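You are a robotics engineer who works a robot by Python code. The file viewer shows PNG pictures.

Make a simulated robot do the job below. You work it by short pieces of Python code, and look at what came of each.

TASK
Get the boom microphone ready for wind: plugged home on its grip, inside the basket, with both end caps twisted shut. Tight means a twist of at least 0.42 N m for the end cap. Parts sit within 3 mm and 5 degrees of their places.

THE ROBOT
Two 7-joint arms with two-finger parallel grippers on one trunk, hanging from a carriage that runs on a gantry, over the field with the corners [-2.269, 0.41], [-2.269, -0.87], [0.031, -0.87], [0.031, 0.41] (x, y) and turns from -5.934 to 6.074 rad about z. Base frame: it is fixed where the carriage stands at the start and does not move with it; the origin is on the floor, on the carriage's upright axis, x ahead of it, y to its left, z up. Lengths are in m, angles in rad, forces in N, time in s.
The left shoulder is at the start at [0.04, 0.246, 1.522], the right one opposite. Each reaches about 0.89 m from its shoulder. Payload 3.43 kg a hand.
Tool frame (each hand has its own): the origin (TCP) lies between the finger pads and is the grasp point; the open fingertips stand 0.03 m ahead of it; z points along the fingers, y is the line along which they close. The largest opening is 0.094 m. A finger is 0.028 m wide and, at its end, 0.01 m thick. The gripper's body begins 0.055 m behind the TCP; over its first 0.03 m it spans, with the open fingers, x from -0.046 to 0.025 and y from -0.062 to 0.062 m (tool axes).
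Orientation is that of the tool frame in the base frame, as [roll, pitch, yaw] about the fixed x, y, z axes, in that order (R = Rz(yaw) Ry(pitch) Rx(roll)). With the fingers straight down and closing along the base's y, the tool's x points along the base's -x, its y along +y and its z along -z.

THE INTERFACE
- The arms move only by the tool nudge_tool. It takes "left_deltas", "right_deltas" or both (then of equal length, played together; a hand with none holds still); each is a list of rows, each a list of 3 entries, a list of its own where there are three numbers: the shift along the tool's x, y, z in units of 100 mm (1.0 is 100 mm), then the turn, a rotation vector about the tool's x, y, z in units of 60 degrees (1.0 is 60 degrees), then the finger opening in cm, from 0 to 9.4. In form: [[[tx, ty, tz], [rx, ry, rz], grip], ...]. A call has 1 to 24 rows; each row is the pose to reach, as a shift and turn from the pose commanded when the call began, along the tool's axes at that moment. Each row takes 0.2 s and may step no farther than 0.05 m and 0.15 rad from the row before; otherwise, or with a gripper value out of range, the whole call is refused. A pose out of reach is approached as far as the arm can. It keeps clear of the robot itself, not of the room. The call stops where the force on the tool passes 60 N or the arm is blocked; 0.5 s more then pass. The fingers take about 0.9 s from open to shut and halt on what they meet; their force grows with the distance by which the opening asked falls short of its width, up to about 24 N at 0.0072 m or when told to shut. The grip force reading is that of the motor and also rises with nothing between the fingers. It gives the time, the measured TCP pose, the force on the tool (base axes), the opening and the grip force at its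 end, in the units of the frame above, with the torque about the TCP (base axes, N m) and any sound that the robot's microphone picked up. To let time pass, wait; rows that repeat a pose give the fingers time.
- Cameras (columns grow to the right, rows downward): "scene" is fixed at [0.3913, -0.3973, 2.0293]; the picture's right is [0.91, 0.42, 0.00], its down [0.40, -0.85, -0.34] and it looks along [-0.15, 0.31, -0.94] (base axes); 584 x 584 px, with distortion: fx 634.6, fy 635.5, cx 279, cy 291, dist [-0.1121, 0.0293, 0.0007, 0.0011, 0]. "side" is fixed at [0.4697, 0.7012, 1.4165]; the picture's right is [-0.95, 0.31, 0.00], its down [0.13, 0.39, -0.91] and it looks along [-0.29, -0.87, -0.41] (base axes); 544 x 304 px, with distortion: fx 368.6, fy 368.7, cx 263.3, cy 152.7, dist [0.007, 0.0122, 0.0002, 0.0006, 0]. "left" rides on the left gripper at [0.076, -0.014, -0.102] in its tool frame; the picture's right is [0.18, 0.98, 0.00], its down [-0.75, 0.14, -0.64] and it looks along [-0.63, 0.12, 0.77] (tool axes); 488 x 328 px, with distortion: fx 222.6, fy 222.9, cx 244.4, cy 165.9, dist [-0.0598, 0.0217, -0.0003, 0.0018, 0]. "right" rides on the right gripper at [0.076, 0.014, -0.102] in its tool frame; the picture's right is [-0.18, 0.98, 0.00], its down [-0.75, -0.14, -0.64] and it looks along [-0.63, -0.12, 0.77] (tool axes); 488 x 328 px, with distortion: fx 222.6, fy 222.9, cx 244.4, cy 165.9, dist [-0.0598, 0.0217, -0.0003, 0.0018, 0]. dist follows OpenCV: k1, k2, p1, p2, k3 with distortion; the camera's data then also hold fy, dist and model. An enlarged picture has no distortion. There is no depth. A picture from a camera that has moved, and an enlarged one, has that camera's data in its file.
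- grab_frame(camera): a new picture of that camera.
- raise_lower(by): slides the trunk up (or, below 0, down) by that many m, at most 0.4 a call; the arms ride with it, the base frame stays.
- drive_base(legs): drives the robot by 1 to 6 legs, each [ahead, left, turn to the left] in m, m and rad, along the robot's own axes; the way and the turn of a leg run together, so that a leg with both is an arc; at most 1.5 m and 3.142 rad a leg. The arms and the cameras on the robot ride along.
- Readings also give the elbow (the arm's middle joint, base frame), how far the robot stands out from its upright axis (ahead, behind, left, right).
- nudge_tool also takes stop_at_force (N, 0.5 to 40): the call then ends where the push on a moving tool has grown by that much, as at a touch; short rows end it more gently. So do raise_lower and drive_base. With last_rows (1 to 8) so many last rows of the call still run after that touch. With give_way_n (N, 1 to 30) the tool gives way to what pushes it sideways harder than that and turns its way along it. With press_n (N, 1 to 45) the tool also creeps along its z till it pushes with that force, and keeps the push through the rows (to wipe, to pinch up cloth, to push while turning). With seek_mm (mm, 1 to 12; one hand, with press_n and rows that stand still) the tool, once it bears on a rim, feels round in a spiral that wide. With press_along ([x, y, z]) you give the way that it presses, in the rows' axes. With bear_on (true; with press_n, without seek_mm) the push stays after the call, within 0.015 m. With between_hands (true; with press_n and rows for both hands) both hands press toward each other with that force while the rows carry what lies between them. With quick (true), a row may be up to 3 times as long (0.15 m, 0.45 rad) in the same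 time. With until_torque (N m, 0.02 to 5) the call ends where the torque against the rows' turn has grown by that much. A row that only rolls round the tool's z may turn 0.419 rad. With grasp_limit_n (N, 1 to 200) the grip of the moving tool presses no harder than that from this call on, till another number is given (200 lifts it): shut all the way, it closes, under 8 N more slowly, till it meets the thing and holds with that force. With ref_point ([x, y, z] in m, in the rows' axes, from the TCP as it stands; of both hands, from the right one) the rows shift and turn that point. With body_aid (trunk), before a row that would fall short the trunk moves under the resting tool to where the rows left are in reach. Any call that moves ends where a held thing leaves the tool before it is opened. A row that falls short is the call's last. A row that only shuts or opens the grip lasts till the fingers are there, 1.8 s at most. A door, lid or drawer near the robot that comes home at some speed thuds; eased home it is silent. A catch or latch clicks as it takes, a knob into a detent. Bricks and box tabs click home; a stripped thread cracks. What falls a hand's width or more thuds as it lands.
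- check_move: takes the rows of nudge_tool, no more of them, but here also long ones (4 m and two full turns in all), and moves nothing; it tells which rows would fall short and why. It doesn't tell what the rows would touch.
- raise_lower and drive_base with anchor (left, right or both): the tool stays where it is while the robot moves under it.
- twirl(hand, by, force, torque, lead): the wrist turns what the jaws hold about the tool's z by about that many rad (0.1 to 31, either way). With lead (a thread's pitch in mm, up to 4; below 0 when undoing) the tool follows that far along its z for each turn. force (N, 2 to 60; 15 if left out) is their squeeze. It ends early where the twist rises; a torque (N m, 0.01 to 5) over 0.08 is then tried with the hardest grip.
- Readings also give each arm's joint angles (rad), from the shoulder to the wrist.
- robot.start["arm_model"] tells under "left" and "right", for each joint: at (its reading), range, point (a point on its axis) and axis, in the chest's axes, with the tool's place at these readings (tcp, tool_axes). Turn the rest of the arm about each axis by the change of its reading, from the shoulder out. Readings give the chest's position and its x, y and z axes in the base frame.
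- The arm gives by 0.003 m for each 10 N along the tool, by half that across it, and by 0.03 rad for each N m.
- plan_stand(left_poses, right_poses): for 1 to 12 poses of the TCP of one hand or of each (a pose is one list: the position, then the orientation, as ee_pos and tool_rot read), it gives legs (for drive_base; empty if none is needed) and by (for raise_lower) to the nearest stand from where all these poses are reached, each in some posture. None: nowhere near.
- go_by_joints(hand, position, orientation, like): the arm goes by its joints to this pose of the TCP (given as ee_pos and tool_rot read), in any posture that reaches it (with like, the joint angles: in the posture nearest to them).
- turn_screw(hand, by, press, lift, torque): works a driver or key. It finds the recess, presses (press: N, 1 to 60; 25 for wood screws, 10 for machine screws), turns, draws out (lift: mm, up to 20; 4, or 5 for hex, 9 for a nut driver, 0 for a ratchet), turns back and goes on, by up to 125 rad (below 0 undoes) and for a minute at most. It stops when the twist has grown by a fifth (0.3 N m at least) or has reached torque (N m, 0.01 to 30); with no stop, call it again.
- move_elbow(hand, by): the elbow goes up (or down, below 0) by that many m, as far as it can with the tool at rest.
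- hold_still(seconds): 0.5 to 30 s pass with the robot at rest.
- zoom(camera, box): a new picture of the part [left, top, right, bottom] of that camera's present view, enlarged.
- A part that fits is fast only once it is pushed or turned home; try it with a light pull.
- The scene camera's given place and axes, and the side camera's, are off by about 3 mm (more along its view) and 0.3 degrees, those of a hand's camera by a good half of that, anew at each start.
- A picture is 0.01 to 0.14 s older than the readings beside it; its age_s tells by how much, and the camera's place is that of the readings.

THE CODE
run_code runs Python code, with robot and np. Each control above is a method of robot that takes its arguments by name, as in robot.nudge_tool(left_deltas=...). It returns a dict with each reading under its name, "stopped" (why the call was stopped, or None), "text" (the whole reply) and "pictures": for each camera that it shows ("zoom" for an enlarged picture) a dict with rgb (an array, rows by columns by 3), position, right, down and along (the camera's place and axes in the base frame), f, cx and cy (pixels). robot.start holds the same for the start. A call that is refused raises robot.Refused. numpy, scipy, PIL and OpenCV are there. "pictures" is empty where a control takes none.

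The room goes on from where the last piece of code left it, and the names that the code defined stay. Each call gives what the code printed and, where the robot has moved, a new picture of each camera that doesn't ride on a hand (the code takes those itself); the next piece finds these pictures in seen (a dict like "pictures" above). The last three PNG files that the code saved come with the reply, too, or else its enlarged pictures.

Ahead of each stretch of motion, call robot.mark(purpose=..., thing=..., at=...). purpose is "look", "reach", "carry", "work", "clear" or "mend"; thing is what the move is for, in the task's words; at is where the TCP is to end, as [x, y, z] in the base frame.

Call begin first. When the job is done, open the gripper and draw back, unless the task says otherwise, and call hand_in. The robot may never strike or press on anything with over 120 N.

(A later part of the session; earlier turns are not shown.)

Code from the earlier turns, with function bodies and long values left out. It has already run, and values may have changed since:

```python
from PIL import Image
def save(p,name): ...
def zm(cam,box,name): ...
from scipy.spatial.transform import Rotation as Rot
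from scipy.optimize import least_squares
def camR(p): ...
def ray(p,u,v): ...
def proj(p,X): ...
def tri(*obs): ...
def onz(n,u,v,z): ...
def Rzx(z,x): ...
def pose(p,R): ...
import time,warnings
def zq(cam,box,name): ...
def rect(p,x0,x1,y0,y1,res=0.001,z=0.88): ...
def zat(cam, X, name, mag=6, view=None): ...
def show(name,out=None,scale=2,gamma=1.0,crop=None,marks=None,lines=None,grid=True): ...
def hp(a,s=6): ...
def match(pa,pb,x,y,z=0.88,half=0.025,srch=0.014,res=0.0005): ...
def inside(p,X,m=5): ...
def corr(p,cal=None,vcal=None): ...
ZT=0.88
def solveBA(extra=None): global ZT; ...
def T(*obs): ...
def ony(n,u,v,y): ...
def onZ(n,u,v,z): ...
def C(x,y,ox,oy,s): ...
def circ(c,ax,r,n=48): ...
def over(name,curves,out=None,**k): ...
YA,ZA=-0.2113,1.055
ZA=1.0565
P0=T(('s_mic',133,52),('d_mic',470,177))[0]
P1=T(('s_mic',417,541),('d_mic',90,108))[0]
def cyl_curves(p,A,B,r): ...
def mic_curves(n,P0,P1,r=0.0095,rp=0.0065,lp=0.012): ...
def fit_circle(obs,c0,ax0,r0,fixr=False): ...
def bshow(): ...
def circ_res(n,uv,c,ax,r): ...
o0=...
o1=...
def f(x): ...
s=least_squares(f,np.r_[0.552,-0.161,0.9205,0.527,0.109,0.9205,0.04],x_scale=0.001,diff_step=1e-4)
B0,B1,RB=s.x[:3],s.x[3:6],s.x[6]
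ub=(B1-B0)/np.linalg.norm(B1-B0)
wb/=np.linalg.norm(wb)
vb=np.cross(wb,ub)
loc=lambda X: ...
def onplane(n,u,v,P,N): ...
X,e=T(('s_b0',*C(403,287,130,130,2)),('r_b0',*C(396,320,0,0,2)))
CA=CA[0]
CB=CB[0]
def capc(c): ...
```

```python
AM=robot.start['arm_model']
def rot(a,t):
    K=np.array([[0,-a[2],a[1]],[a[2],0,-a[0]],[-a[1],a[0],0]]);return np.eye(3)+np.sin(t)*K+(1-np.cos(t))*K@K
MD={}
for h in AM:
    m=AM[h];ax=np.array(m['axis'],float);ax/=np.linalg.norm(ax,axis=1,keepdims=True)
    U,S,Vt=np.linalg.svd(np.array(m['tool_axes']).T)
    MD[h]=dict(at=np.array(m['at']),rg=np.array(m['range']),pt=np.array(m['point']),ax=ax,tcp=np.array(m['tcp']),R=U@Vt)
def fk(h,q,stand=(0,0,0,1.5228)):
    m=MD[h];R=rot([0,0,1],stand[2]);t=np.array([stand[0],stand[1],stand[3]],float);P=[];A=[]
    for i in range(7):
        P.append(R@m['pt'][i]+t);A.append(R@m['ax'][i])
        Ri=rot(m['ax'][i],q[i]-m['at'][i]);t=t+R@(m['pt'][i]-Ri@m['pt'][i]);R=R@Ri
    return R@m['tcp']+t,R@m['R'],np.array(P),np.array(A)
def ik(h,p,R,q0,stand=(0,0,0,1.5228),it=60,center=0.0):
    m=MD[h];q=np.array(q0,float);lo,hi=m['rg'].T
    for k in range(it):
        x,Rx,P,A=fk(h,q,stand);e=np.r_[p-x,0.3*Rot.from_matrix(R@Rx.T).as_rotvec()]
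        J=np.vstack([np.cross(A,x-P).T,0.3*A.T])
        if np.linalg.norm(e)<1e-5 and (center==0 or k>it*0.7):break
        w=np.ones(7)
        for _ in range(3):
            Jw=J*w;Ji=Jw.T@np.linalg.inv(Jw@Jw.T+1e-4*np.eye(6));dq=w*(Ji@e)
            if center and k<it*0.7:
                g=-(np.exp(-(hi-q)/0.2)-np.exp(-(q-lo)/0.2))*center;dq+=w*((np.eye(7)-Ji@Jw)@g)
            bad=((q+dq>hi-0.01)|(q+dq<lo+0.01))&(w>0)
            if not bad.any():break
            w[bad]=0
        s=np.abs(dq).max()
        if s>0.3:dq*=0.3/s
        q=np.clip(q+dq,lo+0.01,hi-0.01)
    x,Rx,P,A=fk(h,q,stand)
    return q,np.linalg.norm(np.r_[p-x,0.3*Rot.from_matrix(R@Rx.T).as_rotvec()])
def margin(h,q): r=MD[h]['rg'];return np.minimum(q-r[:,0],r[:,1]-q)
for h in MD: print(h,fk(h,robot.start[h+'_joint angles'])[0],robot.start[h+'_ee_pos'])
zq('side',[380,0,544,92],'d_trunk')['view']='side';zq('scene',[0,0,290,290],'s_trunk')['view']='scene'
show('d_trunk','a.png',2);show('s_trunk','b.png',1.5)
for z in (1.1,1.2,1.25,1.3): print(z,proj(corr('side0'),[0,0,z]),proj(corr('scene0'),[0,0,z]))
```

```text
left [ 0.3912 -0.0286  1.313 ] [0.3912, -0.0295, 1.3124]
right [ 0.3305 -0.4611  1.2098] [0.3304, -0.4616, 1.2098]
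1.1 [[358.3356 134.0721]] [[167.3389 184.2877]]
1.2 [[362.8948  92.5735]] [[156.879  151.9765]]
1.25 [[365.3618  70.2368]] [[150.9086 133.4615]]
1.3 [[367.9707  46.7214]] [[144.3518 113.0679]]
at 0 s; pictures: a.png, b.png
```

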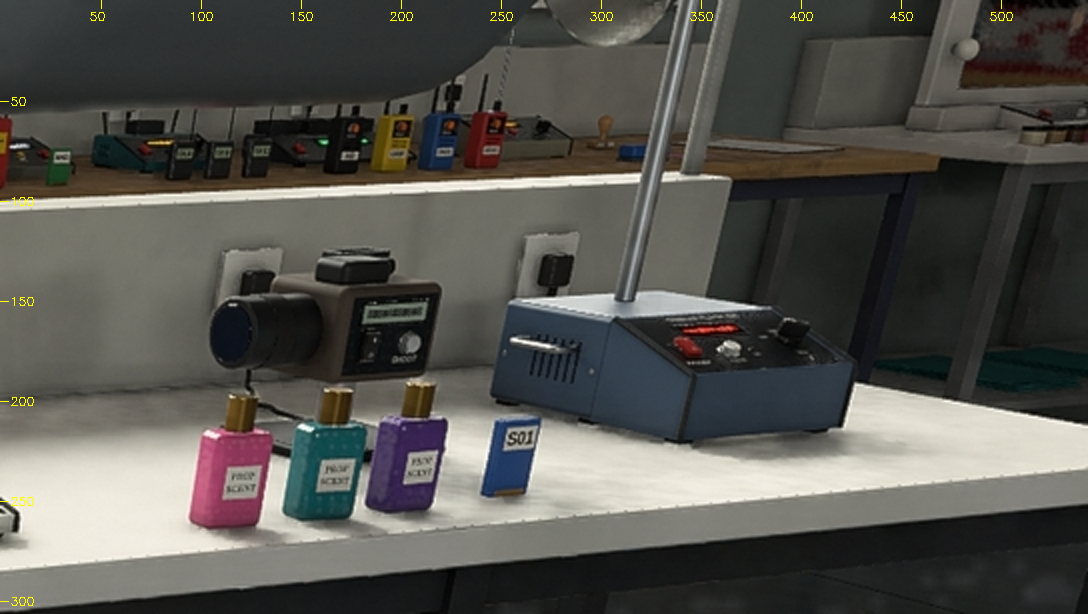

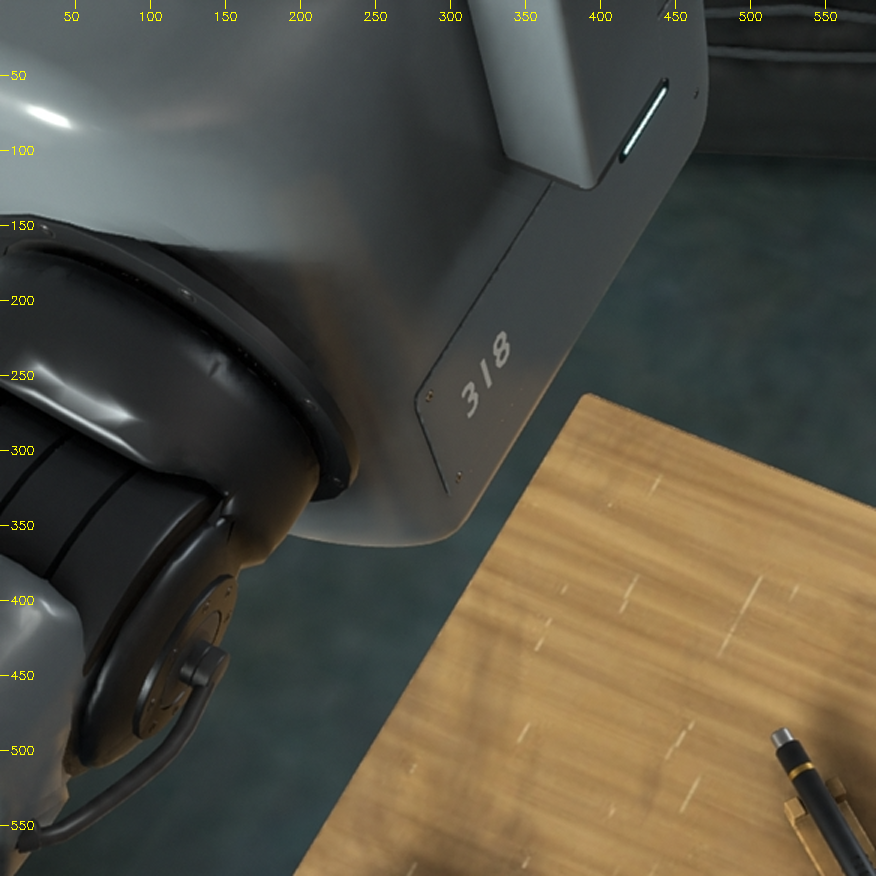

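```python
um=(P1-P0)/np.linalg.norm(P1-P0);um[2]=0
DOWN=[0,0,-1]
KL={'micpick':(P1-um*0.024+[0,0,0.013],Rzx(DOWN,-um)),'mic0':([0.615,YA,ZA+0.013],Rzx(DOWN,[-1,0,0])),'mic1':([0.44,YA,ZA+0.013],Rzx(DOWN,[-1,0,0])),
 'bpick':((B0+B1)/2+[0,0,0.005],Rzx(DOWN,-ub)),'b0':([0.62,YA,ZA+0.005],Rzx(DOWN,[-1,0,0])),'b1':([0.345,YA,ZA+0.005],Rzx(DOWN,[-1,0,0])),
 'capB':([CB[0],CB[1],0.955],Rzx(DOWN,[-1,0,0])),'f0':([0.585,YA,ZA],Rzx([-1,0,0],[0,0,1])),'f1':([0.55,YA,ZA],Rzx([-1,0,0],[0,0,1]))}
KR={'capA':([CA[0],CA[1],0.955],Rzx(DOWN,[-1,0,0])),'r0':([0.10,YA,ZA],Rzx([1,0,0],[0,0,1])),'r1':([0.14,YA,ZA],Rzx([1,0,0],[0,0,1]))}
# closed form over the elbow circle, joints 1-6 only (roll is free)
def trunk_d(P,st):
    q=(np.atleast_2d(P)-[st[0],st[1],st[3]])@rot([0,0,1],st[2]);d=np.maximum(np.abs(q-[0,0,0.1])-[0.10,0.17,0.26],0);return np.linalg.norm(d,axis=1)
rng=np.random.default_rng(0)
def quality(h,q,st):
    x,R,P,A=fk(h,q,st);pts=np.array([P[3],(P[3]+P[4])/2,P[4],P[5],P[6],x-R[:,2]*0.08])
    return min(margin(h,q)[:6].min(),(trunk_d(pts,st).min()-0.07)*4,(P[3:5,2].min()-0.98)*4, q[3]-0.35)
def best(h,p,R,st,seeds):
    out=[]
    for q0 in seeds:
        Rr=R
        m7=MD[h]['rg'][6].copy();MD[h]['rg'][6]=[-9,9]
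        q,e=ik(h,np.array(p,float),Rr,q0,st,it=30,center=0.25);MD[h]['rg'][6]=m7
        if e<1e-3: out.append((quality(h,q,st),q))
    return max(out,key=lambda t:t[0]) if out else (-1,None)
SEEDS=[np.array(s) for s in[[1.0,1.0,-1.0,1.5,0,0,0],[0.5,1.2,0,1.5,0,0,0],[2.0,0.5,-2,1.5,-0.8,0.4,0],[0.5,1.2,1.0,1.5,0,0,0],[1.5,1.3,-1.5,1.2,0,1.2,0],[1.5,1.3,-1.5,1.2,0,-1.2,0],[1.5,1.3,1.5,1.2,0,1.2,0],[1.5,1.3,1.5,1.2,0,-1.2,0]]]
t0=time.time()
for st in [(0.03,-0.075,-1.047,1.22),(0.03,0.0,-1.3,1.25),(0.03,0.0,-1.57,1.25),(0.03,0.1,-1.57,1.25)]:
    print(st)
    for h,K in(('left',KL),('right',KR)):
        for k,(p,R) in K.items():
            s,q=best(h,p,R,st,SEEDS);print('  ',k,round(s,2),None if q is None else np.round(q,2),None if q is None else np.round(fk(h,q,st)[2][3],2))
print(time.time()-t0)
```

```text
(0.03, -0.075, -1.047, 1.22)
   micpick -1 None None
   mic0 -1 None None
   mic1 0.07 [ 2.57  1.04 -2.27  2.45 -1.36  0.45 -2.38] [0.57 0.05 1.37]
   bpick 0.08 [ 0.05  2.28 -0.78  2.44 -0.61  0.04 -1.43] [0.5  0.14 1.42]
   b0 -1 None None
   b1 -1 None None
   capB -1 None None
   f0 -1 None None
   f1 -1 None None
   capA -1 None None
   r0 -1 None None
   r1 -1 None None
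(0.03, 0.0, -1.3, 1.25)
   micpick -1 None None
   mic0 -1 None None
   mic1 0.05 [-0.15  2.33  0.13  2.46 -0.92  0.4  -2.27] [0.53 0.03 1.48]
   bpick -1 None None
   b0 0.25 [-0.07  2.06 -0.09  1.97 -1.21  0.38 -2.95] [0.58 0.07 1.4 ]
   b1 -1 None None
   capB -1 None None
   f0 0.06 [ 1.67  1.47 -2.28  1.35  0.24  1.95 -1.95] [0.62 0.06 1.24]
   f1 0.15 [ 1.71  1.51 -2.33  1.48  0.41  1.86 -1.79] [0.61 0.07 1.23]
   capA -1 None None
   r0 -1 None None
   r1 -1 None None
(0.03, 0.0, -1.57, 1.25)
   micpick -1 None None
   mic0 0.29 [ 0.62  2.27 -0.88  2.13 -1.16  0.4  -2.99] [0.55 0.06 1.42]
   mic1 -1 None None
   bpick -1 None None
   b0 0.29 [ 0.58  2.28 -0.9   2.11 -1.1   0.4  -3.  ] [0.55 0.05 1.43]
   b1 -1 None None
   capB -1 None None
   f0 0.04 [ 1.04  1.86 -1.81  1.46  0.18  1.96 -2.17] [0.61 0.02 1.28]
   f1 0.13 [ 1.06  1.9  -1.85  1.6   0.3   1.87 -2.05] [0.61 0.04 1.28]
   capA -1 None None
   r0 -1 None None
   r1 -1 None None
(0.03, 0.1, -1.57, 1.25)
   micpick -1 None None
   mic0 0.34 [ 0.18  2.15 -0.48  1.92 -1.12  0.45 -2.89] [0.57 0.06 1.43]
   mic1 0.16 [ 0.04  2.09 -0.04  2.35 -1.19  0.37  3.97] [0.57 0.04 1.42]
   bpick -1 None None
   b0 0.34 [ 0.18  2.13 -0.49  1.9  -1.12  0.43 -2.9 ] [0.57 0.06 1.42]
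   b1 0.04 [ 2.5   1.18 -2.31  2.48 -1.41  0.31 -1.95] [ 0.58 -0.05  1.36]
   capB 0.28 [ 2.02  0.24 -2.12  2.24 -0.97  0.09 -1.24] [ 0.33 -0.25  1.38]
   f0 0.07 [ 0.99  1.64 -1.6   1.27  0.01  1.94 -2.18] [0.62 0.05 1.25]
   f1 0.17 [ 1.02  1.68 -1.63  1.42  0.03  1.83 -2.16] [0.62 0.07 1.25]
   capA 0.23 [ 2.01  0.24 -2.11  2.28 -0.98  0.07  1.94] [-0.27 -0.25  1.38]
   r0 0.25 [ 0.85  0.82 -1.45  2.26 -0.08  0.14 -2.21] [-0.44 -0.13  1.09]
   r1 0.31 [ 0.96  0.69 -1.59  2.21  0.01  0.06 -2.19] [-0.41 -0.17  1.09]
11.544414281845093
at 0 s; pictures: none, as the robot has not moved
```

```python
for h in MD:
    x,R,P,A=fk(h,np.zeros(7),(0,0,0,0));print(h);print(np.round(np.c_[P,A],3));print(np.round(x,3));print(np.round(R,3))
```

```text
left
[[ 0.04   0.173  0.     0.    -1.     0.   ]
 [ 0.04   0.246  0.     1.     0.    -0.   ]
 [ 0.04   0.246 -0.102  0.     0.     1.   ]
 [ 0.071  0.246 -0.339 -0.    -1.     0.   ]
 [ 0.04   0.246 -0.622  1.    -0.     0.   ]
 [ 0.04   0.246 -0.7   -0.    -1.     0.   ]
 [ 0.04   0.246 -0.755 -0.     0.     1.   ]]
[ 0.04   0.246 -0.89 ]
[[-1.  0.  0.]
 [ 0.  1. -0.]
 [-0. -0. -1.]]
right
[[ 0.04  -0.173  0.     0.    -1.     0.   ]
 [ 0.04  -0.246  0.    -1.     0.     0.   ]
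 [ 0.04  -0.246 -0.102 -0.     0.    -1.   ]
 [ 0.071 -0.246 -0.339  0.    -1.     0.   ]
 [ 0.04  -0.246 -0.622 -1.    -0.     0.   ]
 [ 0.04  -0.246 -0.7    0.    -1.    -0.   ]
 [ 0.04  -0.246 -0.755  0.     0.    -1.   ]]
[ 0.04  -0.246 -0.89 ]
[[-1.  0.  0.]
 [ 0.  1.  0.]
 [-0.  0. -1.]]
at 0 s; pictures: none, as the robot has not moved
```

```python
def rotv(a,t):
    a=np.array(a,float);K=np.array([[0,-a[2],a[1]],[a[2],0,-a[0]],[-a[1],a[0],0]]);t=np.asarray(t)[...,None,None]
    return np.eye(3)+np.sin(t)*K+(1-np.cos(t))*(K@K)
R00=np.diag([-1.,1,-1]);L1=np.hypot(0.031,0.339)
def allik(h,p,R,st,n7=48):
    sg=1 if h=='left' else -1
    Rb=rot([0,0,1],st[2]);p=Rb.T@(np.array(p,float)-[st[0],st[1],st[3]])-[0.04,0.2462*sg,0];R7=Rb.T@R@R00
    q7=np.linspace(-np.pi,np.pi,n7,endpoint=False);q6=np.linspace(-2.0,2.0,81)
    W6=p+R7[:,2]*0.19
    R6=R7@rotv([0,0,sg],-q7)
    def ev(R6,q6,s):
        R5=R6@rotv([0,-1,0],-q6);W5=W6+R5[...,2]*0.078;x4=R5[...,0];v=-W5;hh=(v*x4).sum(-1);rad=v-hh[...,None]*x4;rho=np.linalg.norm(rad,axis=-1)
        return np.hypot(hh-0.031,s*rho-0.283)-L1,R5,x4,s*rad/rho[...,None],hh,s*rho
    out=[]
    for s in(1,-1):
        F=ev(R6[:,None],q6[None,:],s)[0];i,j=np.nonzero(F[:,:-1]*F[:,1:]<0)
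        if not len(i):continue
        t=q6[j]+(q6[j+1]-q6[j])*F[i,j]/(F[i,j]-F[i,j+1])
        _,R5,x4,z4,hh,rr=ev(R6[i],t,s);R4=np.stack([x4,np.cross(z4,x4),z4],-1)
        M=np.swapaxes(R4,1,2)@R5;q5=sg*np.arctan2(M[:,2,1],M[:,1,1])
        q4=np.arctan2(hh-0.031,rr-0.283)-np.arctan2(-0.031,0.339)
        R3=R4@rotv([0,-1,0],-q4);e=Rot.from_matrix(R3).as_euler('YXZ')
        for E in(e,np.c_[e[:,0]+np.pi,np.pi-e[:,1],e[:,2]+np.pi]):
            Q=np.c_[-E[:,0],sg*E[:,1],sg*E[:,2],q4,q5,t,q7[i]];mid=MD[h]['rg'].mean(1);Q=(Q-mid+np.pi)%(2*np.pi)-np.pi+mid
            rg=MD[h]['rg'];ok=((Q[:,:6]>rg[:6,0])&(Q[:,:6]<rg[:6,1])).all(1)
            El=-(R3@np.array([-0.031,0,0.339]));W5=W6+R5[...,2]*0.078
            for k in np.nonzero(ok)[0]: out.append(np.r_[Q[k],El[k],W5[k],W6,p+R7[:,2]*0.09])
    if not out: return np.zeros((0,7)),np.zeros(0)
    o=np.array(out);Q=o[:,:7];pts=o[:,7:].reshape(-1,4,3)+[0.04,0.2462*sg,0]
    pts=np.concatenate([pts,(pts[:,:1]+pts[:,1:2])/2],1)
    d=np.linalg.norm(np.maximum(np.abs(pts-[0,0,0.1])-[0.10,0.17,0.26],0),axis=-1).min(1)
    rg=MD[h]['rg'];mg=np.minimum(Q-rg[:,0],rg[:,1]-Q)[:,:6].min(1)
    return Q,np.min([mg,(d-0.06)*5,(pts[:,:2,2].min(1)+st[3]-0.98)*4,Q[:,3]-0.45],0)
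st0=(0,0,0,1.5228)
for h in MD:
    q=np.array(robot.start[h+'_joint angles']);x,R,_,_=fk(h,q);Q,s=allik(h,x,R,st0,360);k=np.abs(Q-q).max(1).argmin();print(Q[k],q)
def score(h,k,st):
    Q,s=allik(h,*(KL if h=='left' else KR)[k],st);return s.max() if len(s) else -1
t0=time.time();res=[]
for hd in np.radians([-45,-60,-75,-90,-105]):
  for y in np.arange(-0.15,0.26,0.05):
    row=[]
    zs=np.arange(1.17,1.55,0.05);tab={}
    for z in zs:
        st=(0.03,y,hd,z)
        tab[z]=[score('left',k,st) for k in KL]+[score('right',k,st) for k in KR]
    A=np.array([tab[z] for z in zs])
    g1=A[:,:6].min(1);g2=A[:,6];g3=A[:,7:9].min(1);g4=A[:,9];g5=A[:,10:].min(1)
    al=A.min(1)
    print('%4d y %.2f'%(np.degrees(hd),y),' | '.join('%5.2f@%.2f'%(g.max(),zs[g.argmax()]) for g in(g1,g2,g3,g4,g5,al)))
print(time.time()-t0)
```

```text
[ 2.1896  0.0303 -2.0534  1.8877 -0.9476  0.4534 -2.8623] [ 2.178  0.037 -2.04   1.887 -0.967  0.447 -2.869]
[-0.3174  1.7738  0.0122  2.1121 -1.2051  0.0105  2.1468] [-0.309  1.805 -0.019  2.117 -1.169  0.023  2.155]
 -45 y -0.15  0.28@1.52 |  0.49@1.52 | -1.00@1.17 |  0.48@1.52 |  0.47@1.52 | -1.00@1.17
 -45 y -0.10  0.23@1.52 |  0.46@1.52 | -1.00@1.17 |  0.43@1.52 |  0.47@1.52 | -1.00@1.17
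 -45 y -0.05  0.28@1.52 |  0.45@1.52 | -1.00@1.17 |  0.38@1.52 |  0.46@1.52 | -1.00@1.17
 -45 y 0.00  0.37@1.47 |  0.39@1.52 | -1.00@1.17 |  0.37@1.52 |  0.47@1.52 | -1.00@1.17
 -45 y 0.05  0.39@1.47 |  0.28@1.47 | -1.00@1.17 |  0.39@1.52 |  0.47@1.52 | -1.00@1.17
 -45 y 0.10  0.39@1.52 |  0.15@1.42 | -1.00@1.17 |  0.44@1.52 |  0.47@1.52 | -1.00@1.17
 -45 y 0.15  0.29@1.47 |  0.02@1.42 | -1.00@1.17 |  0.50@1.52 |  0.47@1.52 | -1.00@1.17
 -45 y 0.20  0.20@1.32 | -1.00@1.17 | -1.00@1.17 |  0.57@1.52 |  0.48@1.52 | -1.00@1.17
 -45 y 0.25 -1.00@1.17 | -1.00@1.17 | -1.00@1.17 |  0.66@1.52 |  0.49@1.52 | -1.00@1.17
 -59 y -0.15  0.15@1.52 |  0.51@1.52 |  0.01@1.27 |  0.48@1.52 |  0.45@1.52 | -1.00@1.17
 -59 y -0.10  0.25@1.52 |  0.48@1.52 |  0.03@1.32 |  0.45@1.52 |  0.44@1.52 | -1.00@1.17
 -59 y -0.05  0.27@1.52 |  0.46@1.52 |  0.03@1.27 |  0.44@1.52 |  0.44@1.52 | -1.00@1.17
 -59 y 0.00  0.31@1.52 |  0.45@1.52 |  0.03@1.17 |  0.45@1.52 |  0.44@1.52 | -1.00@1.17
 -59 y 0.05  0.37@1.52 |  0.38@1.52 |  0.02@1.17 |  0.48@1.52 |  0.45@1.52 | -1.00@1.17
 -59 y 0.10  0.39@1.52 |  0.28@1.47 | -1.00@1.17 |  0.51@1.52 |  0.45@1.52 | -1.00@1.17
 -59 y 0.15  0.35@1.52 |  0.19@1.22 | -1.00@1.17 |  0.60@1.52 |  0.46@1.52 | -1.00@1.17
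 -59 y 0.20  0.34@1.52 |  0.12@1.17 | -1.00@1.17 |  0.54@1.52 |  0.47@1.52 | -1.00@1.17
 -59 y 0.25  0.27@1.42 | -1.00@1.17 | -1.00@1.17 |  0.54@1.52 |  0.48@1.52 | -1.00@1.17
 -75 y -0.15  0.07@1.52 |  0.54@1.52 |  0.06@1.32 |  0.49@1.52 |  0.43@1.52 | -1.00@1.17
 -75 y -0.10  0.12@1.52 |  0.51@1.52 |  0.07@1.32 |  0.48@1.52 |  0.43@1.52 | -1.00@1.17
 -75 y -0.05  0.18@1.52 |  0.48@1.52 |  0.07@1.27 |  0.49@1.52 |  0.43@1.52 | -1.00@1.17
 -75 y 0.00  0.32@1.52 |  0.46@1.52 |  0.07@1.32 |  0.52@1.52 |  0.43@1.52 |  0.01@1.37
 -75 y 0.05  0.29@1.52 |  0.45@1.52 |  0.08@1.22 |  0.52@1.52 |  0.44@1.52 |  0.02@1.37
 -75 y 0.10  0.30@1.52 |  0.41@1.52 |  0.07@1.17 |  0.49@1.52 |  0.45@1.52 |  0.01@1.32
 -75 y 0.15  0.38@1.47 |  0.39@1.22 |  0.05@1.17 |  0.46@1.52 |  0.46@1.52 | -1.00@1.17
 -75 y 0.20  0.39@1.52 |  0.38@1.22 | -1.00@1.17 |  0.53@1.52 |  0.47@1.52 | -1.00@1.17
 -75 y 0.25  0.39@1.52 |  0.32@1.17 | -1.00@1.17 |  0.51@1.52 |  0.49@1.52 | -1.00@1.17
 -90 y -0.15  0.01@1.52 |  0.52@1.52 |  0.07@1.37 |  0.51@1.52 |  0.42@1.52 | -1.00@1.17
 -90 y -0.10  0.06@1.52 |  0.54@1.52 |  0.07@1.37 |  0.53@1.52 |  0.42@1.52 | -1.00@1.17
 -90 y -0.05  0.10@1.52 |  0.52@1.52 |  0.07@1.37 |  0.53@1.52 |  0.43@1.52 | -1.00@1.17
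 -90 y 0.00  0.19@1.52 |  0.49@1.52 |  0.07@1.32 |  0.50@1.52 |  0.44@1.52 | -1.00@1.17
 -90 y 0.05  0.28@1.52 |  0.47@1.52 |  0.07@1.27 |  0.47@1.52 |  0.45@1.52 |  0.01@1.42
 -90 y 0.10  0.32@1.52 |  0.45@1.52 |  0.07@1.22 |  0.45@1.52 |  0.46@1.52 |  0.03@1.37
 -90 y 0.15  0.30@1.52 |  0.42@1.52 |  0.07@1.17 |  0.45@1.52 |  0.47@1.52 |  0.03@1.32
 -90 y 0.20  0.34@1.52 |  0.48@1.52 |  0.05@1.17 |  0.50@1.52 |  0.49@1.52 | -1.00@1.17
 -90 y 0.25  0.40@1.52 |  0.51@1.52 | -1.00@1.17 |  0.48@1.52 |  0.50@1.52 | -1.00@1.17
-105 y -0.15 -1.00@1.17 |  0.48@1.52 | -1.00@1.17 |  0.54@1.52 |  0.42@1.52 | -1.00@1.17
-105 y -0.10  0.02@1.52 |  0.49@1.52 | -1.00@1.17 |  0.52@1.52 |  0.43@1.52 | -1.00@1.17
-105 y -0.05  0.04@1.52 |  0.50@1.52 | -1.00@1.17 |  0.49@1.52 |  0.44@1.52 | -1.00@1.17
-105 y 0.00  0.11@1.52 |  0.54@1.52 | -1.00@1.17 |  0.46@1.52 |  0.45@1.52 | -1.00@1.17
-105 y 0.05  0.17@1.52 |  0.51@1.52 |  0.01@1.32 |  0.45@1.52 |  0.46@1.52 | -1.00@1.17
-105 y 0.10  0.28@1.52 |  0.50@1.52 |  0.01@1.27 |  0.42@1.52 |  0.48@1.52 | -1.00@1.17
-105 y 0.15  0.33@1.52 |  0.46@1.52 |  0.01@1.22 |  0.40@1.52 |  0.50@1.52 | -1.00@1.17
-105 y 0.20  0.37@1.52 |  0.49@1.52 |  0.01@1.17 |  0.39@1.27 |  0.49@1.47 | -1.00@1.17
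-105 y 0.25  0.40@1.52 |  0.53@1.52 | -1.00@1.17 |  0.33@1.27 |  0.47@1.42 | -1.00@1.17
18.456270694732666
at 0 s; pictures: none, as the robot has not moved
```

```python
wm=np.cross(um,[0,0,1]);locm=lambda X:np.round(np.array([(P1-X)@um,(X-P1)@wm,X[2]-P1[2]])*1000,1)
X,e=T(('s_mf',*C(887-600,118,150,140,2)),('d_mf',*C(376,266,120,60,2)));print(locm(X),e)
X,e=T(('s_mf',*C(928-600,184,150,140,2)),('d_mf',*C(316,258,120,60,2)));print(locm(X),e)
for a in[(672,222),(716,207),(755,279),(709,295)]:print(locm(onZ('s_mf',*C(a[0]-600,a[1],150,140,2),X[2])))
print('plate',locm(onZ('s_mf',*C(120,345,150,140,2),ZT)))
def tool(r,h): return np.array(r[h+'_ee_pos']),Rot.from_euler('xyz',r[h+'_tool_rot']).as_matrix()
pl,Rl=tool(robot.start,'left');pr,Rr=tool(robot.start,'right')
zat('scene',pl+[-0.02,0,0.07],'s_hand',mag=3.2);zat('side',pr+[0,0,0.02],'d_hand',mag=3.2)
def fing(p,R,g=0.047): return [np.array([[-.014,s*g,-.055],[-.014,s*g,.03],[.014,s*g,.03],[.014,s*g,-.055]])@R.T+p for s in(1,-1)]
over('s_hand',fing(pl,Rl)+[circ(pl-Rl[:,2]*0.102,Rl[:,2],0.1)],'a.png',scale=1.7);over('d_hand',fing(pr,Rr)+[circ(pr-Rr[:,2]*0.102,Rr[:,2],0.1)],'b.png',scale=2,gamma=0.7)
```

```text
[ 55.7 -19.   -1.7] [0.2, 0.2]
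[ 43.  -19.4  -2. ] [0.0, 0.0]
[56.8 18.9 -2. ]
[55.6 11.7 -2. ]
[42.4 12.1 -2. ]
[43.5 19.6 -2. ]
plate [ 40.9  18.6 -23.2]
at 0 s; pictures: a.png, b.png
```

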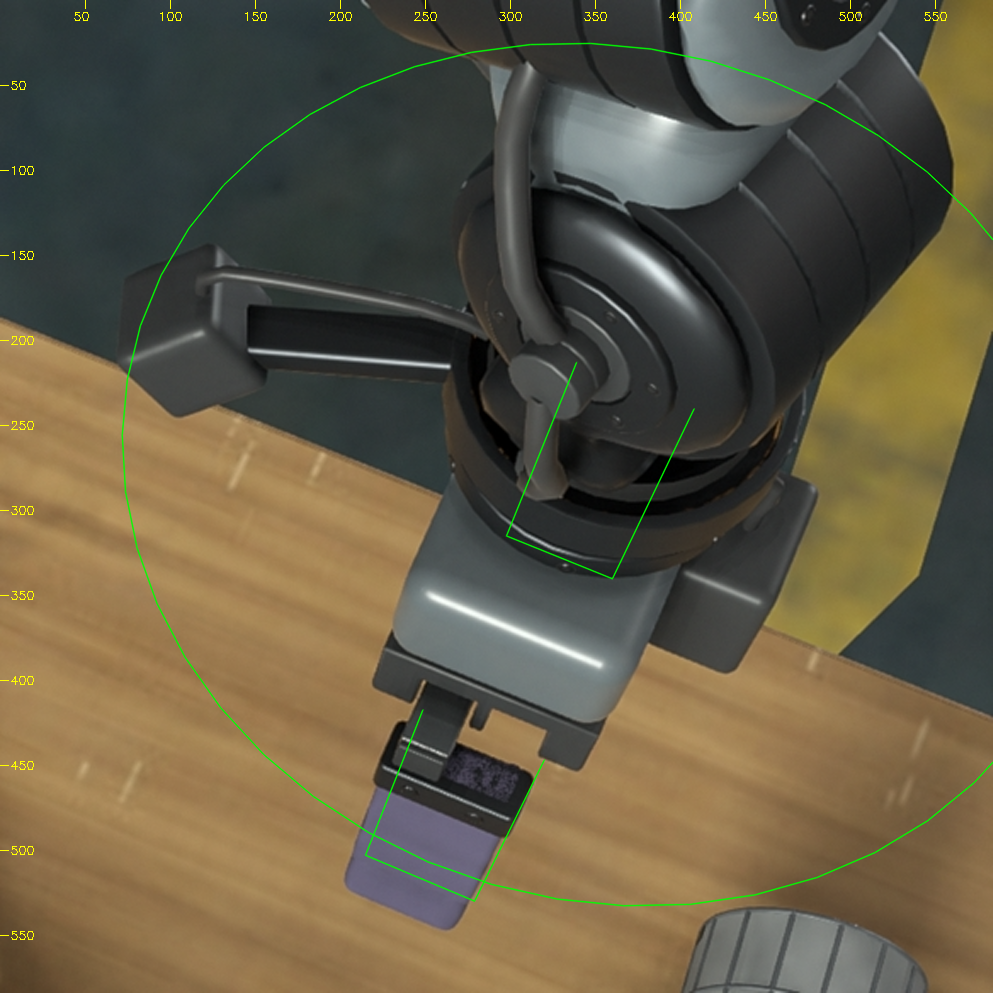

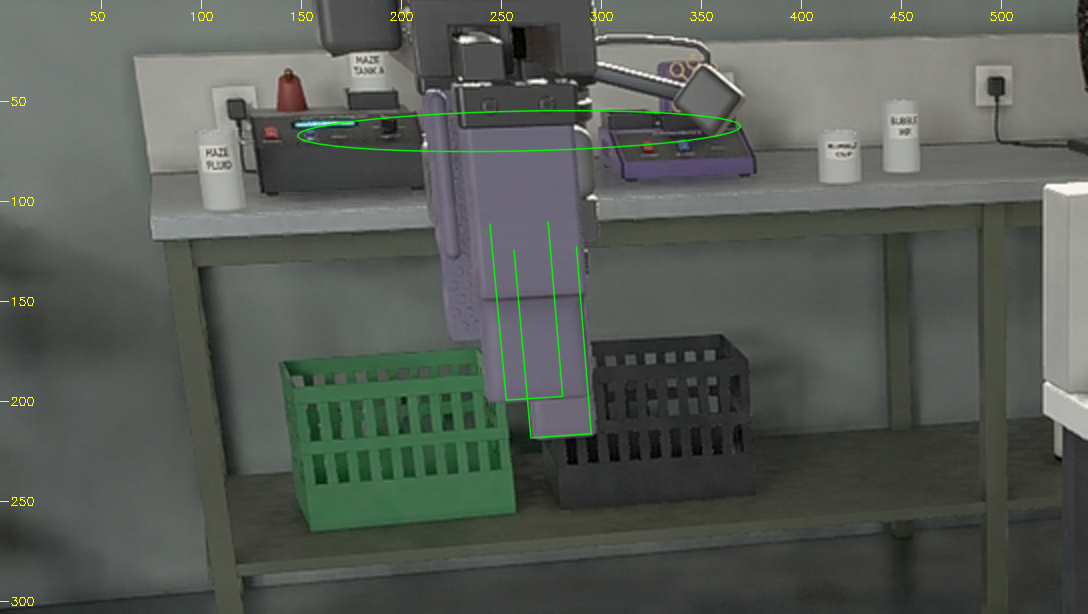

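```python
print('white bench foot',onZ('side0',428,196,0),onZ('side0',519,172,0),'top corner',onZ('side0',305,92,0.85))
print('blue cabinet',onZ('side0',250,138,0.6))
KL['f0']=([0.563,YA,ZA],KL['f0'][1]);KL['f1']=([0.545,YA,ZA],KL['f1'][1])
for hd in(-72,-78,-84,-90):
  for y in(0.04,0.08,0.12):
    o=[]
    for z in(1.52,1.47):
        st=(0.03,y,np.radians(hd),z);o.append(' '.join('%5.2f'%score('left',k,st) for k in list(KL)[:7]))
    for z in(1.37,1.32,1.27,1.22):
        st=(0.03,y,np.radians(hd),z);o.append(' '.join('%5.2f'%v for v in[score('left','f0',st),score('left','f1',st),score('right','r1',st)]))
    print(hd,y,' | '.join(o))
```

```text
white bench foot [-1.4338 -1.1637  0.    ] [-2.4171 -1.2431  0.    ] top corner [-0.4422 -1.2574  0.85  ]
blue cabinet [-0.0976 -1.2594  0.6   ]
-72 0.04  0.59  0.34  0.30  0.79  0.39  0.33  0.45 |  0.42  0.32  0.36  0.62  0.29  0.13  0.37 |  0.09  0.16  0.31 |  0.12  0.18  0.18 |  0.13  0.19  0.05 |  0.14  0.19 -1.00
-72 0.08  0.64  0.39  0.31  0.81  0.37  0.30  0.41 |  0.48  0.38  0.38  0.64  0.38  0.28  0.38 |  0.06  0.12  0.35 |  0.10  0.16  0.23 |  0.12  0.18  0.12 |  0.13  0.19  0.02
-72 0.12  0.59  0.42  0.34  0.70  0.38  0.34  0.36 |  0.51  0.38  0.39  0.68  0.41  0.41  0.34 | -1.00  0.07  0.36 |  0.06  0.13  0.30 |  0.09  0.16  0.20 |  0.11  0.17  0.11
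-78 0.04  0.55  0.39  0.30  0.74  0.42  0.38  0.45 |  0.39  0.43  0.34  0.33  0.41  0.16  0.31 |  0.12  0.18  0.34 |  0.14  0.19  0.22 |  0.14  0.19  0.11 |  0.14  0.19 -0.39
-78 0.08  0.60  0.36  0.27  0.78  0.39  0.36  0.45 |  0.44  0.38  0.33  0.64  0.41  0.13  0.40 |  0.09  0.16  0.35 |  0.12  0.18  0.29 |  0.14  0.19  0.19 |  0.14  0.20  0.08
-78 0.12  0.64  0.44  0.30  0.77  0.39  0.30  0.44 |  0.50  0.36  0.37  0.68  0.40  0.30  0.42 |  0.05  0.12  0.36 |  0.10  0.16  0.34 |  0.12  0.18  0.26 |  0.14  0.19  0.17
-84 0.04  0.51  0.39  0.35  0.69  0.45  0.32  0.46 |  0.36  0.64  0.27  0.40  0.57  0.15  0.42 |  0.13  0.19  0.35 |  0.14  0.18  0.28 |  0.14  0.19  0.16 |  0.13  0.18  0.06
-84 0.08  0.57  0.43  0.28  0.75  0.40  0.40  0.45 |  0.41  0.39  0.33  0.59  0.36  0.11  0.37 |  0.11  0.17  0.36 |  0.13  0.19  0.33 |  0.14  0.20  0.24 |  0.14  0.20  0.15
-84 0.12  0.62  0.42  0.28  0.80  0.44  0.34  0.42 |  0.45  0.40  0.34  0.64  0.39  0.20  0.37 |  0.08  0.14  0.37 |  0.12  0.17  0.34 |  0.13  0.19  0.32 |  0.14  0.20  0.25
-90 0.04  0.48  0.71  0.35  0.58  0.75  0.26  0.47 |  0.32  0.61  0.23  0.56  0.64  0.08  0.33 |  0.13  0.18  0.35 |  0.14  0.19  0.32 |  0.13  0.18  0.22 |  0.12  0.17  0.13
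-90 0.08  0.53  0.61  0.34  0.73  0.46  0.35  0.45 |  0.38  0.70  0.30  0.43  0.69  0.05  0.38 |  0.11  0.17  0.36 |  0.13  0.19  0.34 |  0.14  0.19  0.31 |  0.13  0.18  0.21
-90 0.12  0.59  0.37  0.30  0.77  0.39  0.35  0.49 |  0.43  0.55  0.32  0.28  0.49  0.12  0.44 |  0.09  0.15  0.38 |  0.12  0.18  0.35 |  0.13  0.19  0.33 |  0.14  0.19  0.31
at 0 s; pictures: none, as the robot has not moved
```

```python
def brief(r):
    print('t',r.get('t'),'stopped',r['stopped'])
    for h in('left','right'):
        if h+'_ee_pos' in r: print(h,r[h+'_ee_pos'],r[h+'_tool_rot'],'F',r[h+'_ft_force'],'T',r[h+'_torque'],'gap',r[h+'_finger_gap'],r[h+'_finger_force'],'q',r.get(h+'_joint angles'))
robot.mark(purpose='reach',thing='microphone',at=[0.295,-0.070,0.918])
r=robot.drive_base(legs=[[0.028,0.078,0],[0,0,-1.5]]);LAST=r
print(r['text'])
```

```text
t: 4.6
left_ee_pos: [0.0266, -0.3138, 1.3126]
left_tool_rot: [3.139, -0.001, 1.644]
left_ft_force: [-0.6, -0.4, 0.7]
left_torque: [-0.01, -0.03, -0.01]
left_finger_gap: 0.0941
left_finger_force: 0.1
left_joint angles: [2.178, 0.035, -2.04, 1.885, -0.967, 0.449, -2.869]
left_elbow: [0.2796, -0.2307, 1.7024]
right_ee_pos: [-0.4082, -0.2851, 1.2088]
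right_tool_rot: [3.141, -0.001, 1.645]
right_ft_force: [-0.6, -0.2, 0.7]
right_torque: [-0.04, -0.03, 0.03]
right_finger_gap: 0.0938
right_finger_force: 0.0
right_joint angles: [-0.307, 1.805, -0.021, 2.117, -1.169, 0.021, 2.155]
right_elbow: [-0.5393, -0.0609, 1.5871]
trunk travel left (down, up): [-0.675, 0.106]
robot x, y, heading: [0.0291, 0.077, -1.498]
stands out: [0.44, 0.094, 0.316, 0.654]
chest position: [0.0273, 0.0777, 1.5219]
chest axes: [[0.0729, -0.9973, -0.0001], [0.9973, 0.0729, -0.0001], [0.0001, -0.0001, 1.0]]
at 5 s; pictures: scene, side
```

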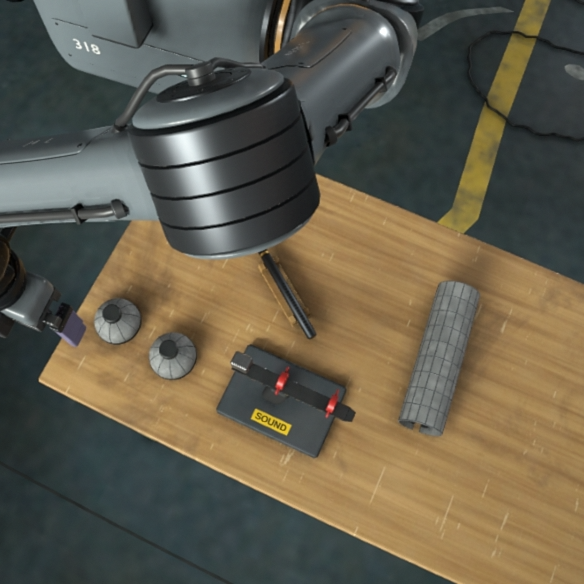

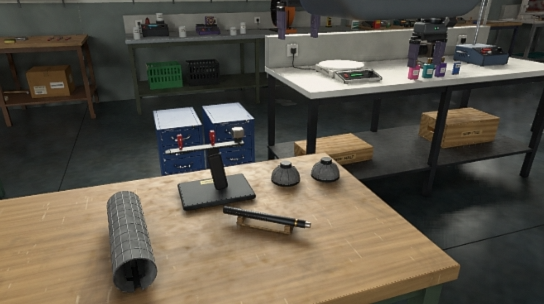

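```python
from scipy.spatial.transform import Slerp
from scipy.interpolate import CubicSpline,PchipInterpolator
def stand(r):
    a=np.array(r['chest axes']);c=r['chest position'];return (c[0],c[1],np.arctan2(a[0,1],a[0,0]),c[2])
ST=stand(LAST)
CMD={h:list(tool(LAST,h))+[9.4] for h in('left','right')}
def rows_from(h,poses,base=None):
    p0,R0=(base or CMD[h])[:2];rows=[]
    for p,R,g in poses:
        rows.append([[float(v) for v in R0.T@(np.array(p)-p0)/0.1],[float(v) for v in Rot.from_matrix(R0.T@R).as_rotvec()/(np.pi/3)],float(np.clip(g,0,9.4))])
    return rows
def flow(h,wps,vmax=0.042,wmax=0.135,n=None,start=None,ease=(True,True)):
    # smooth path through waypoints (p,R,grip), eased at both ends
    W=[start or CMD[h]]+list(wps)
    P=np.array([w[0] for w in W],float);RS=Rot.from_matrix([w[1] for w in W]);G=np.array([w[2] for w in W],float)
    d=np.maximum(np.linalg.norm(np.diff(P,axis=0),axis=1)/vmax,(RS[:-1].inv()*RS[1:]).magnitude()/wmax)+1e-3
    s=np.r_[0,np.cumsum(d)];ss=np.linspace(0,s[-1],600)
    Pp=PchipInterpolator(s,P)(ss);Rr=Slerp(s,RS)(ss);Gg=np.interp(ss,s,G)
    c=np.r_[0,np.cumsum(np.maximum(np.linalg.norm(np.diff(Pp,axis=0),axis=1)/vmax,(Rr[:-1].inv()*Rr[1:]).magnitude()/wmax)+1e-9)]
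    N=n or max(2,int(np.ceil(c[-1]+0.8*ease[0]+1.0*ease[1])))
    w=np.ones(N)
    if ease[0]: w[0]*=0.4; w[1:2]*=0.8
    if ease[1]: w[-1]*=0.3; w[-2:-1]*=0.7
    t=np.cumsum(w)/w.sum()*c[-1];sq=np.clip(np.interp(t,c,ss),0,s[-1])
    return [(PchipInterpolator(s,P)(x),Slerp(s,RS)(x).as_matrix(),float(np.interp(x,s,G))) for x in sq]
def sim(h,poses,q=None,st=None,every=3):
    q=np.array(LAST[h+'_joint angles']) if q is None else q;st=st or ST
    for i,(p,R,g) in enumerate(poses):
        q,e=ik(h,np.array(p),R,q,st,it=20)
        if i%every==0 or i==len(poses)-1 or e>1e-3: print(i,np.round(p,3),np.round(q,2),'el',np.round(fk(h,q,st)[2][3],2),'ERR %.3f'%e if e>1e-3 else '')
    return q
GM=P1-um*0.024;GM[2]=P1[2]+0.014
for sg in(-1,1):
    Rm=Rzx(DOWN,sg*um);Ri=Rzx(DOWN,[sg,0,0])
    ps=flow('left',[(GM+[-0.05,-0.05,0.25],Slerp([0,1],Rot.from_matrix([CMD['left'][1],Rm]))(0.7).as_matrix(),6),(GM+[0,0,0.08],Rm,4.5),(GM,Rm,4.5),(GM+[0,0,0.05],Rm,0),(np.array([0.615,YA,ZA+0.014]),Ri,0),(np.array([0.44,YA,ZA+0.014]),Ri,0)])
    print(sg);sim('left',ps,every=4)
```

```text
-1
0 [ 0.039 -0.303  1.31 ] [ 2.18  0.07 -2.03  1.95 -0.97  0.42 -2.83] el [ 0.29 -0.23  1.71] 
4 [ 0.152 -0.205  1.264] [ 2.15  0.37 -2.12  2.43 -0.97  0.13 -2.47] el [ 0.39 -0.22  1.69] 
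5 [ 0.179 -0.181  1.244] [ 2.09  0.4  -2.18  2.43 -0.97  0.08 -2.45] el [ 0.4  -0.22  1.67] ERR 0.022
6 [ 0.204 -0.158  1.22 ] [ 2.01  0.44 -2.25  2.43 -0.97 -0.01 -2.44] el [ 0.42 -0.23  1.64] ERR 0.039
7 [ 0.227 -0.137  1.193] [ 1.9   0.51 -2.32  2.43 -0.97 -0.14 -2.44] el [ 0.44 -0.23  1.6 ] ERR 0.048
8 [ 0.248 -0.117  1.163] [ 1.78  0.6  -2.38  2.43 -0.97 -0.31 -2.46] el [ 0.47 -0.22  1.56] ERR 0.048
9 [ 0.264 -0.101  1.129] [ 1.63  0.72 -2.4   2.43 -0.97 -0.49 -2.51] el [ 0.5  -0.2   1.52] ERR 0.037
12 [ 0.294 -0.071  1.013] [ 1.08  1.03 -2.17  2.28 -0.81 -0.81 -2.88] el [ 0.56 -0.09  1.41] 
16 [ 0.303 -0.074  0.985] [ 1.23  0.91 -2.45  2.2  -0.58 -0.76 -2.83] el [ 0.55 -0.13  1.43] 
20 [ 0.445 -0.136  1.04 ] [ 1.62  1.39 -2.5   2.13 -0.77 -0.41 -2.99] el [ 0.61 -0.    1.5 ] 
21 [ 0.482 -0.153  1.048] [ 1.69  1.42 -2.5   2.05 -0.83 -0.33 -2.99] el [0.61 0.01 1.51] ERR 0.006
22 [ 0.52  -0.169  1.056] [ 1.75  1.43 -2.5   1.96 -0.88 -0.25 -2.99] el [0.61 0.01 1.51] ERR 0.013
23 [ 0.557 -0.186  1.062] [ 1.79  1.43 -2.5   1.86 -0.9  -0.17 -2.99] el [0.61 0.01 1.51] ERR 0.018
24 [ 0.595 -0.202  1.068] [ 1.81  1.41 -2.5   1.73 -0.91 -0.08 -2.99] el [0.61 0.   1.52] ERR 0.019
25 [ 0.606 -0.211  1.07 ] [ 1.83  1.43 -2.5   1.68 -0.9  -0.03 -2.99] el [0.61 0.01 1.51] ERR 0.003
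28 [ 0.481 -0.211  1.07 ] [ 1.77  1.31 -2.48  1.97 -0.88 -0.21 -2.65] el [ 0.61 -0.03  1.52] 
30 [ 0.44  -0.211  1.07 ] [ 1.74  1.22 -2.46  2.04 -0.87 -0.26 -2.51] el [ 0.6  -0.06  1.52] 
1
0 [ 0.036 -0.306  1.312] [ 2.19  0.06 -2.04  1.94 -0.96  0.44 -2.9 ] el [ 0.29 -0.23  1.71] 
3 [ 0.098 -0.252  1.299] [ 2.66 -0.15 -2.48  2.26 -0.22  0.4  -2.98] el [ 0.22 -0.13  1.8 ] ERR 0.009
4 [ 0.118 -0.235  1.29 ] [ 2.66 -0.15 -2.48  2.35 -0.21  0.3  -2.98] el [ 0.22 -0.13  1.8 ] ERR 0.042
5 [ 0.138 -0.218  1.279] [ 2.83 -0.33 -2.48  2.44 -0.03  0.25 -2.98] el [ 0.16 -0.07  1.81] ERR 0.058
6 [ 0.156 -0.202  1.267] [ 2.83 -0.33 -2.48  2.44 -0.01  0.28 -2.98] el [ 0.16 -0.07  1.81] ERR 0.093
7 [ 0.173 -0.186  1.253] [ 2.83 -0.33 -2.48  2.44  0.01  0.31 -2.98] el [ 0.16 -0.07  1.81] ERR 0.136
8 [ 0.19  -0.171  1.237] [ 2.83 -0.33 -2.48  2.44  0.02  0.34 -2.98] el [ 0.16 -0.07  1.81] ERR 0.180
9 [ 0.205 -0.157  1.221] [ 2.67 -0.33 -2.48  2.44 -0.1   0.24 -2.98] el [ 0.16 -0.12  1.79] ERR 0.219
10 [ 0.22  -0.144  1.203] [ 2.67 -0.33 -2.48  2.44 -0.08  0.27 -2.98] el [ 0.16 -0.12  1.79] ERR 0.264
11 [ 0.233 -0.131  1.185] [ 1.45 -0.39 -2.56  2.44 -1.46 -0.77 -2.98] el [ 0.15 -0.26  1.46] ERR 0.173
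12 [ 0.246 -0.119  1.167] [ 1.39 -0.39 -2.56  2.44 -1.46 -0.86 -2.98] el [ 0.15 -0.25  1.44] ERR 0.186
13 [ 0.258 -0.107  1.143] [ 1.34 -0.39 -2.56  2.44 -1.46 -0.96 -2.98] el [ 0.15 -0.25  1.43] ERR 0.213
14 [ 0.271 -0.094  1.113] [ 1.39 -0.39 -2.56  2.44 -1.46 -0.52 -2.98] el [ 0.15 -0.25  1.44] ERR 0.241
15 [ 0.283 -0.083  1.078] [ 1.35 -0.39 -2.56  2.44 -1.46 -0.47 -2.98] el [ 0.15 -0.25  1.43] ERR 0.277
16 [ 0.291 -0.074  1.041] [ 1.32 -0.39 -2.56  2.44 -1.46 -0.43 -2.98] el [ 0.15 -0.24  1.42] ERR 0.318
17 [ 0.295 -0.07   1.003] [ 1.3  -0.39 -2.56  2.44 -1.46 -0.39 -2.98] el [ 0.15 -0.24  1.41] ERR 0.362
18 [ 0.295 -0.07   0.963] [ 1.3  -0.39 -2.56  2.44 -1.46 -0.42 -2.98] el [ 0.15 -0.24  1.41] ERR 0.375
19 [ 0.295 -0.07   0.922] [ 1.4  -0.39 -2.56  2.5  -1.46 -0.6  -2.98] el [ 0.15 -0.25  1.44] ERR 0.370
20 [ 0.295 -0.07   0.955] [ 1.44 -0.39 -2.56  2.5  -1.46 -0.63 -2.98] el [ 0.15 -0.25  1.46] ERR 0.357
21 [ 0.308 -0.076  0.99 ] [ 1.34 -0.39 -2.56  2.5  -1.46 -0.47 -2.98] el [ 0.15 -0.25  1.43] ERR 0.336
22 [ 0.341 -0.091  1.009] [ 1.36 -0.39 -2.56  2.5  -1.46 -0.47 -2.98] el [ 0.15 -0.25  1.43] ERR 0.323
23 [ 0.377 -0.106  1.022] [ 1.39 -0.39 -2.56  2.5  -1.46 -0.47 -2.98] el [ 0.15 -0.25  1.44] ERR 0.322
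24 [ 0.413 -0.122  1.032] [ 1.42 -0.39 -2.56  2.5  -1.46 -0.47 -2.98] el [ 0.15 -0.25  1.45] ERR 0.329
25 [ 0.449 -0.138  1.041] [ 1.44 -0.39 -2.56  2.5  -1.46 -0.47 -2.98] el [ 0.15 -0.25  1.46] ERR 0.341
26 [ 0.486 -0.155  1.049] [ 1.47 -0.39 -2.56  2.5  -1.46 -0.47 -2.98] el [ 0.15 -0.26  1.47] ERR 0.358
27 [ 0.523 -0.171  1.056] [ 1.5  -0.39 -2.56  2.5  -1.46 -0.47 -2.98] el [ 0.15 -0.26  1.47] ERR 0.378
28 [ 0.56  -0.187  1.062] [ 1.53 -0.39 -2.56  2.5  -1.46 -0.47 -2.98] el [ 0.15 -0.26  1.48] ERR 0.401
29 [ 0.597 -0.203  1.068] [ 1.56 -0.29 -2.56  2.5  -1.46 -0.47 -2.98] el [ 0.18 -0.27  1.49] ERR 0.423
30 [ 0.604 -0.211  1.07 ] [ 1.58 -0.22 -2.56  2.5  -1.46 -0.47 -2.98] el [ 0.21 -0.28  1.5 ] ERR 0.418
31 [ 0.563 -0.211  1.07 ] [ 1.57 -0.27 -2.56  2.5  -1.46 -0.47 -2.98] el [ 0.19 -0.27  1.5 ] ERR 0.387
32 [ 0.522 -0.211  1.07 ] [ 1.57 -0.33 -2.56  2.5  -1.46 -0.47 -2.98] el [ 0.17 -0.27  1.49] ERR 0.357
33 [ 0.481 -0.211  1.07 ] [ 1.56 -0.38 -2.56  2.5  -1.46 -0.47 -2.98] el [ 0.16 -0.26  1.49] ERR 0.329
34 [ 0.452 -0.211  1.07 ] [ 1.56 -0.39 -2.56  2.5  -1.46 -0.47 -2.98] el [ 0.15 -0.26  1.49] ERR 0.310
35 [ 0.44  -0.211  1.07 ] [ 1.56 -0.39 -2.56  2.5  -1.46 -0.47 -2.98] el [ 0.15 -0.26  1.49] ERR 0.303
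at 5 s; pictures: none, as the robot has not moved
```

```python
def Rd(deg): a=np.radians(deg);return Rzx(DOWN,[np.cos(a),np.sin(a),0])
def yawof(R): return np.degrees(np.arctan2(R[1,0],R[0,0]))
am=np.degrees(np.arctan2(um[1],um[0]))+360;print(am)
A_=np.array
wps=[(A_([0.09,-0.235,1.22]),Rd(150),8.5),(A_([0.16,-0.15,1.13]),Rd(210),7.5),(A_([0.245,-0.085,1.06]),Rd(275),6),(GM+[0,0,0.085],Rd(am),5)]
ps=flow('left',wps,wmax=0.148);print(len(ps))
q=sim('left',ps)
sub=ps[2::3]+[ps[-1],(GM,Rd(am),4),(GM+[0,0,0.05],Rd(am),0),(A_([0.45,-0.12,1.04]),Rd(340),0),(A_([0.615,YA,ZA+0.014]),Rd(0),0),(A_([0.44,YA,ZA+0.014]),Rd(0),0)]
def chk(h,poses):
    # rotation vectors unwrapped so that long turns keep their way
    rows=rows_from(h,poses);prev=np.zeros(3)
    for r_ in rows:
        v=np.array(r_[1])*np.pi/3;n=np.linalg.norm(v)
        if n>1e-6:
            c=[v+v/n*2*np.pi*k for k in(-1,0,1)];v=min(c,key=lambda w:np.linalg.norm(w-prev))
        prev=v;r_[1]=[float(a) for a in v/(np.pi/3)]
    return robot.check_move(**{h+'_deltas':rows})['text']
print(chk('left',sub))
```

```text
323.4831304558398
29
0 [ 0.03  -0.309  1.307] [ 2.17  0.05 -2.04  1.91 -0.97  0.43 -2.8 ] el [ 0.28 -0.23  1.7 ] 
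3 [ 0.057 -0.276  1.267] [ 2.07  0.12 -2.03  2.05 -1.    0.27 -2.34] el [ 0.31 -0.25  1.67] 
6 [ 0.086 -0.24   1.226] [ 1.97  0.18 -2.06  2.18 -1.02  0.1  -1.86] el [ 0.33 -0.26  1.64] 
9 [ 0.115 -0.203  1.185] [ 1.86  0.22 -2.12  2.29 -1.03 -0.08 -1.4 ] el [ 0.35 -0.27  1.6 ] 
12 [ 0.144 -0.166  1.147] [ 1.75  0.27 -2.2   2.36 -1.03 -0.27 -0.95] el [ 0.37 -0.27  1.56] 
15 [ 0.176 -0.135  1.115] [ 1.64  0.34 -2.28  2.4  -1.02 -0.44 -0.56] el [ 0.39 -0.26  1.52] 
18 [ 0.21  -0.106  1.089] [ 1.54  0.45 -2.37  2.42 -0.98 -0.6  -0.24] el [ 0.43 -0.25  1.49] 
21 [ 0.243 -0.086  1.062] [ 1.46  0.6  -2.44  2.4  -0.9  -0.72 -0.01] el [ 0.47 -0.22  1.47] 
24 [ 0.27  -0.075  1.033] [ 1.37  0.76 -2.48  2.34 -0.77 -0.78  0.16] el [ 0.51 -0.18  1.45] 
27 [ 0.293 -0.07   1.006] [ 1.29  0.88 -2.47  2.27 -0.64 -0.78  0.32] el [ 0.54 -0.14  1.43] 
28 [ 0.295 -0.07   1.003] [ 1.28  0.89 -2.47  2.26 -0.63 -0.78  0.34] el [ 0.54 -0.14  1.43] 
every row is in reach
at 5 s; pictures: scene, side
```

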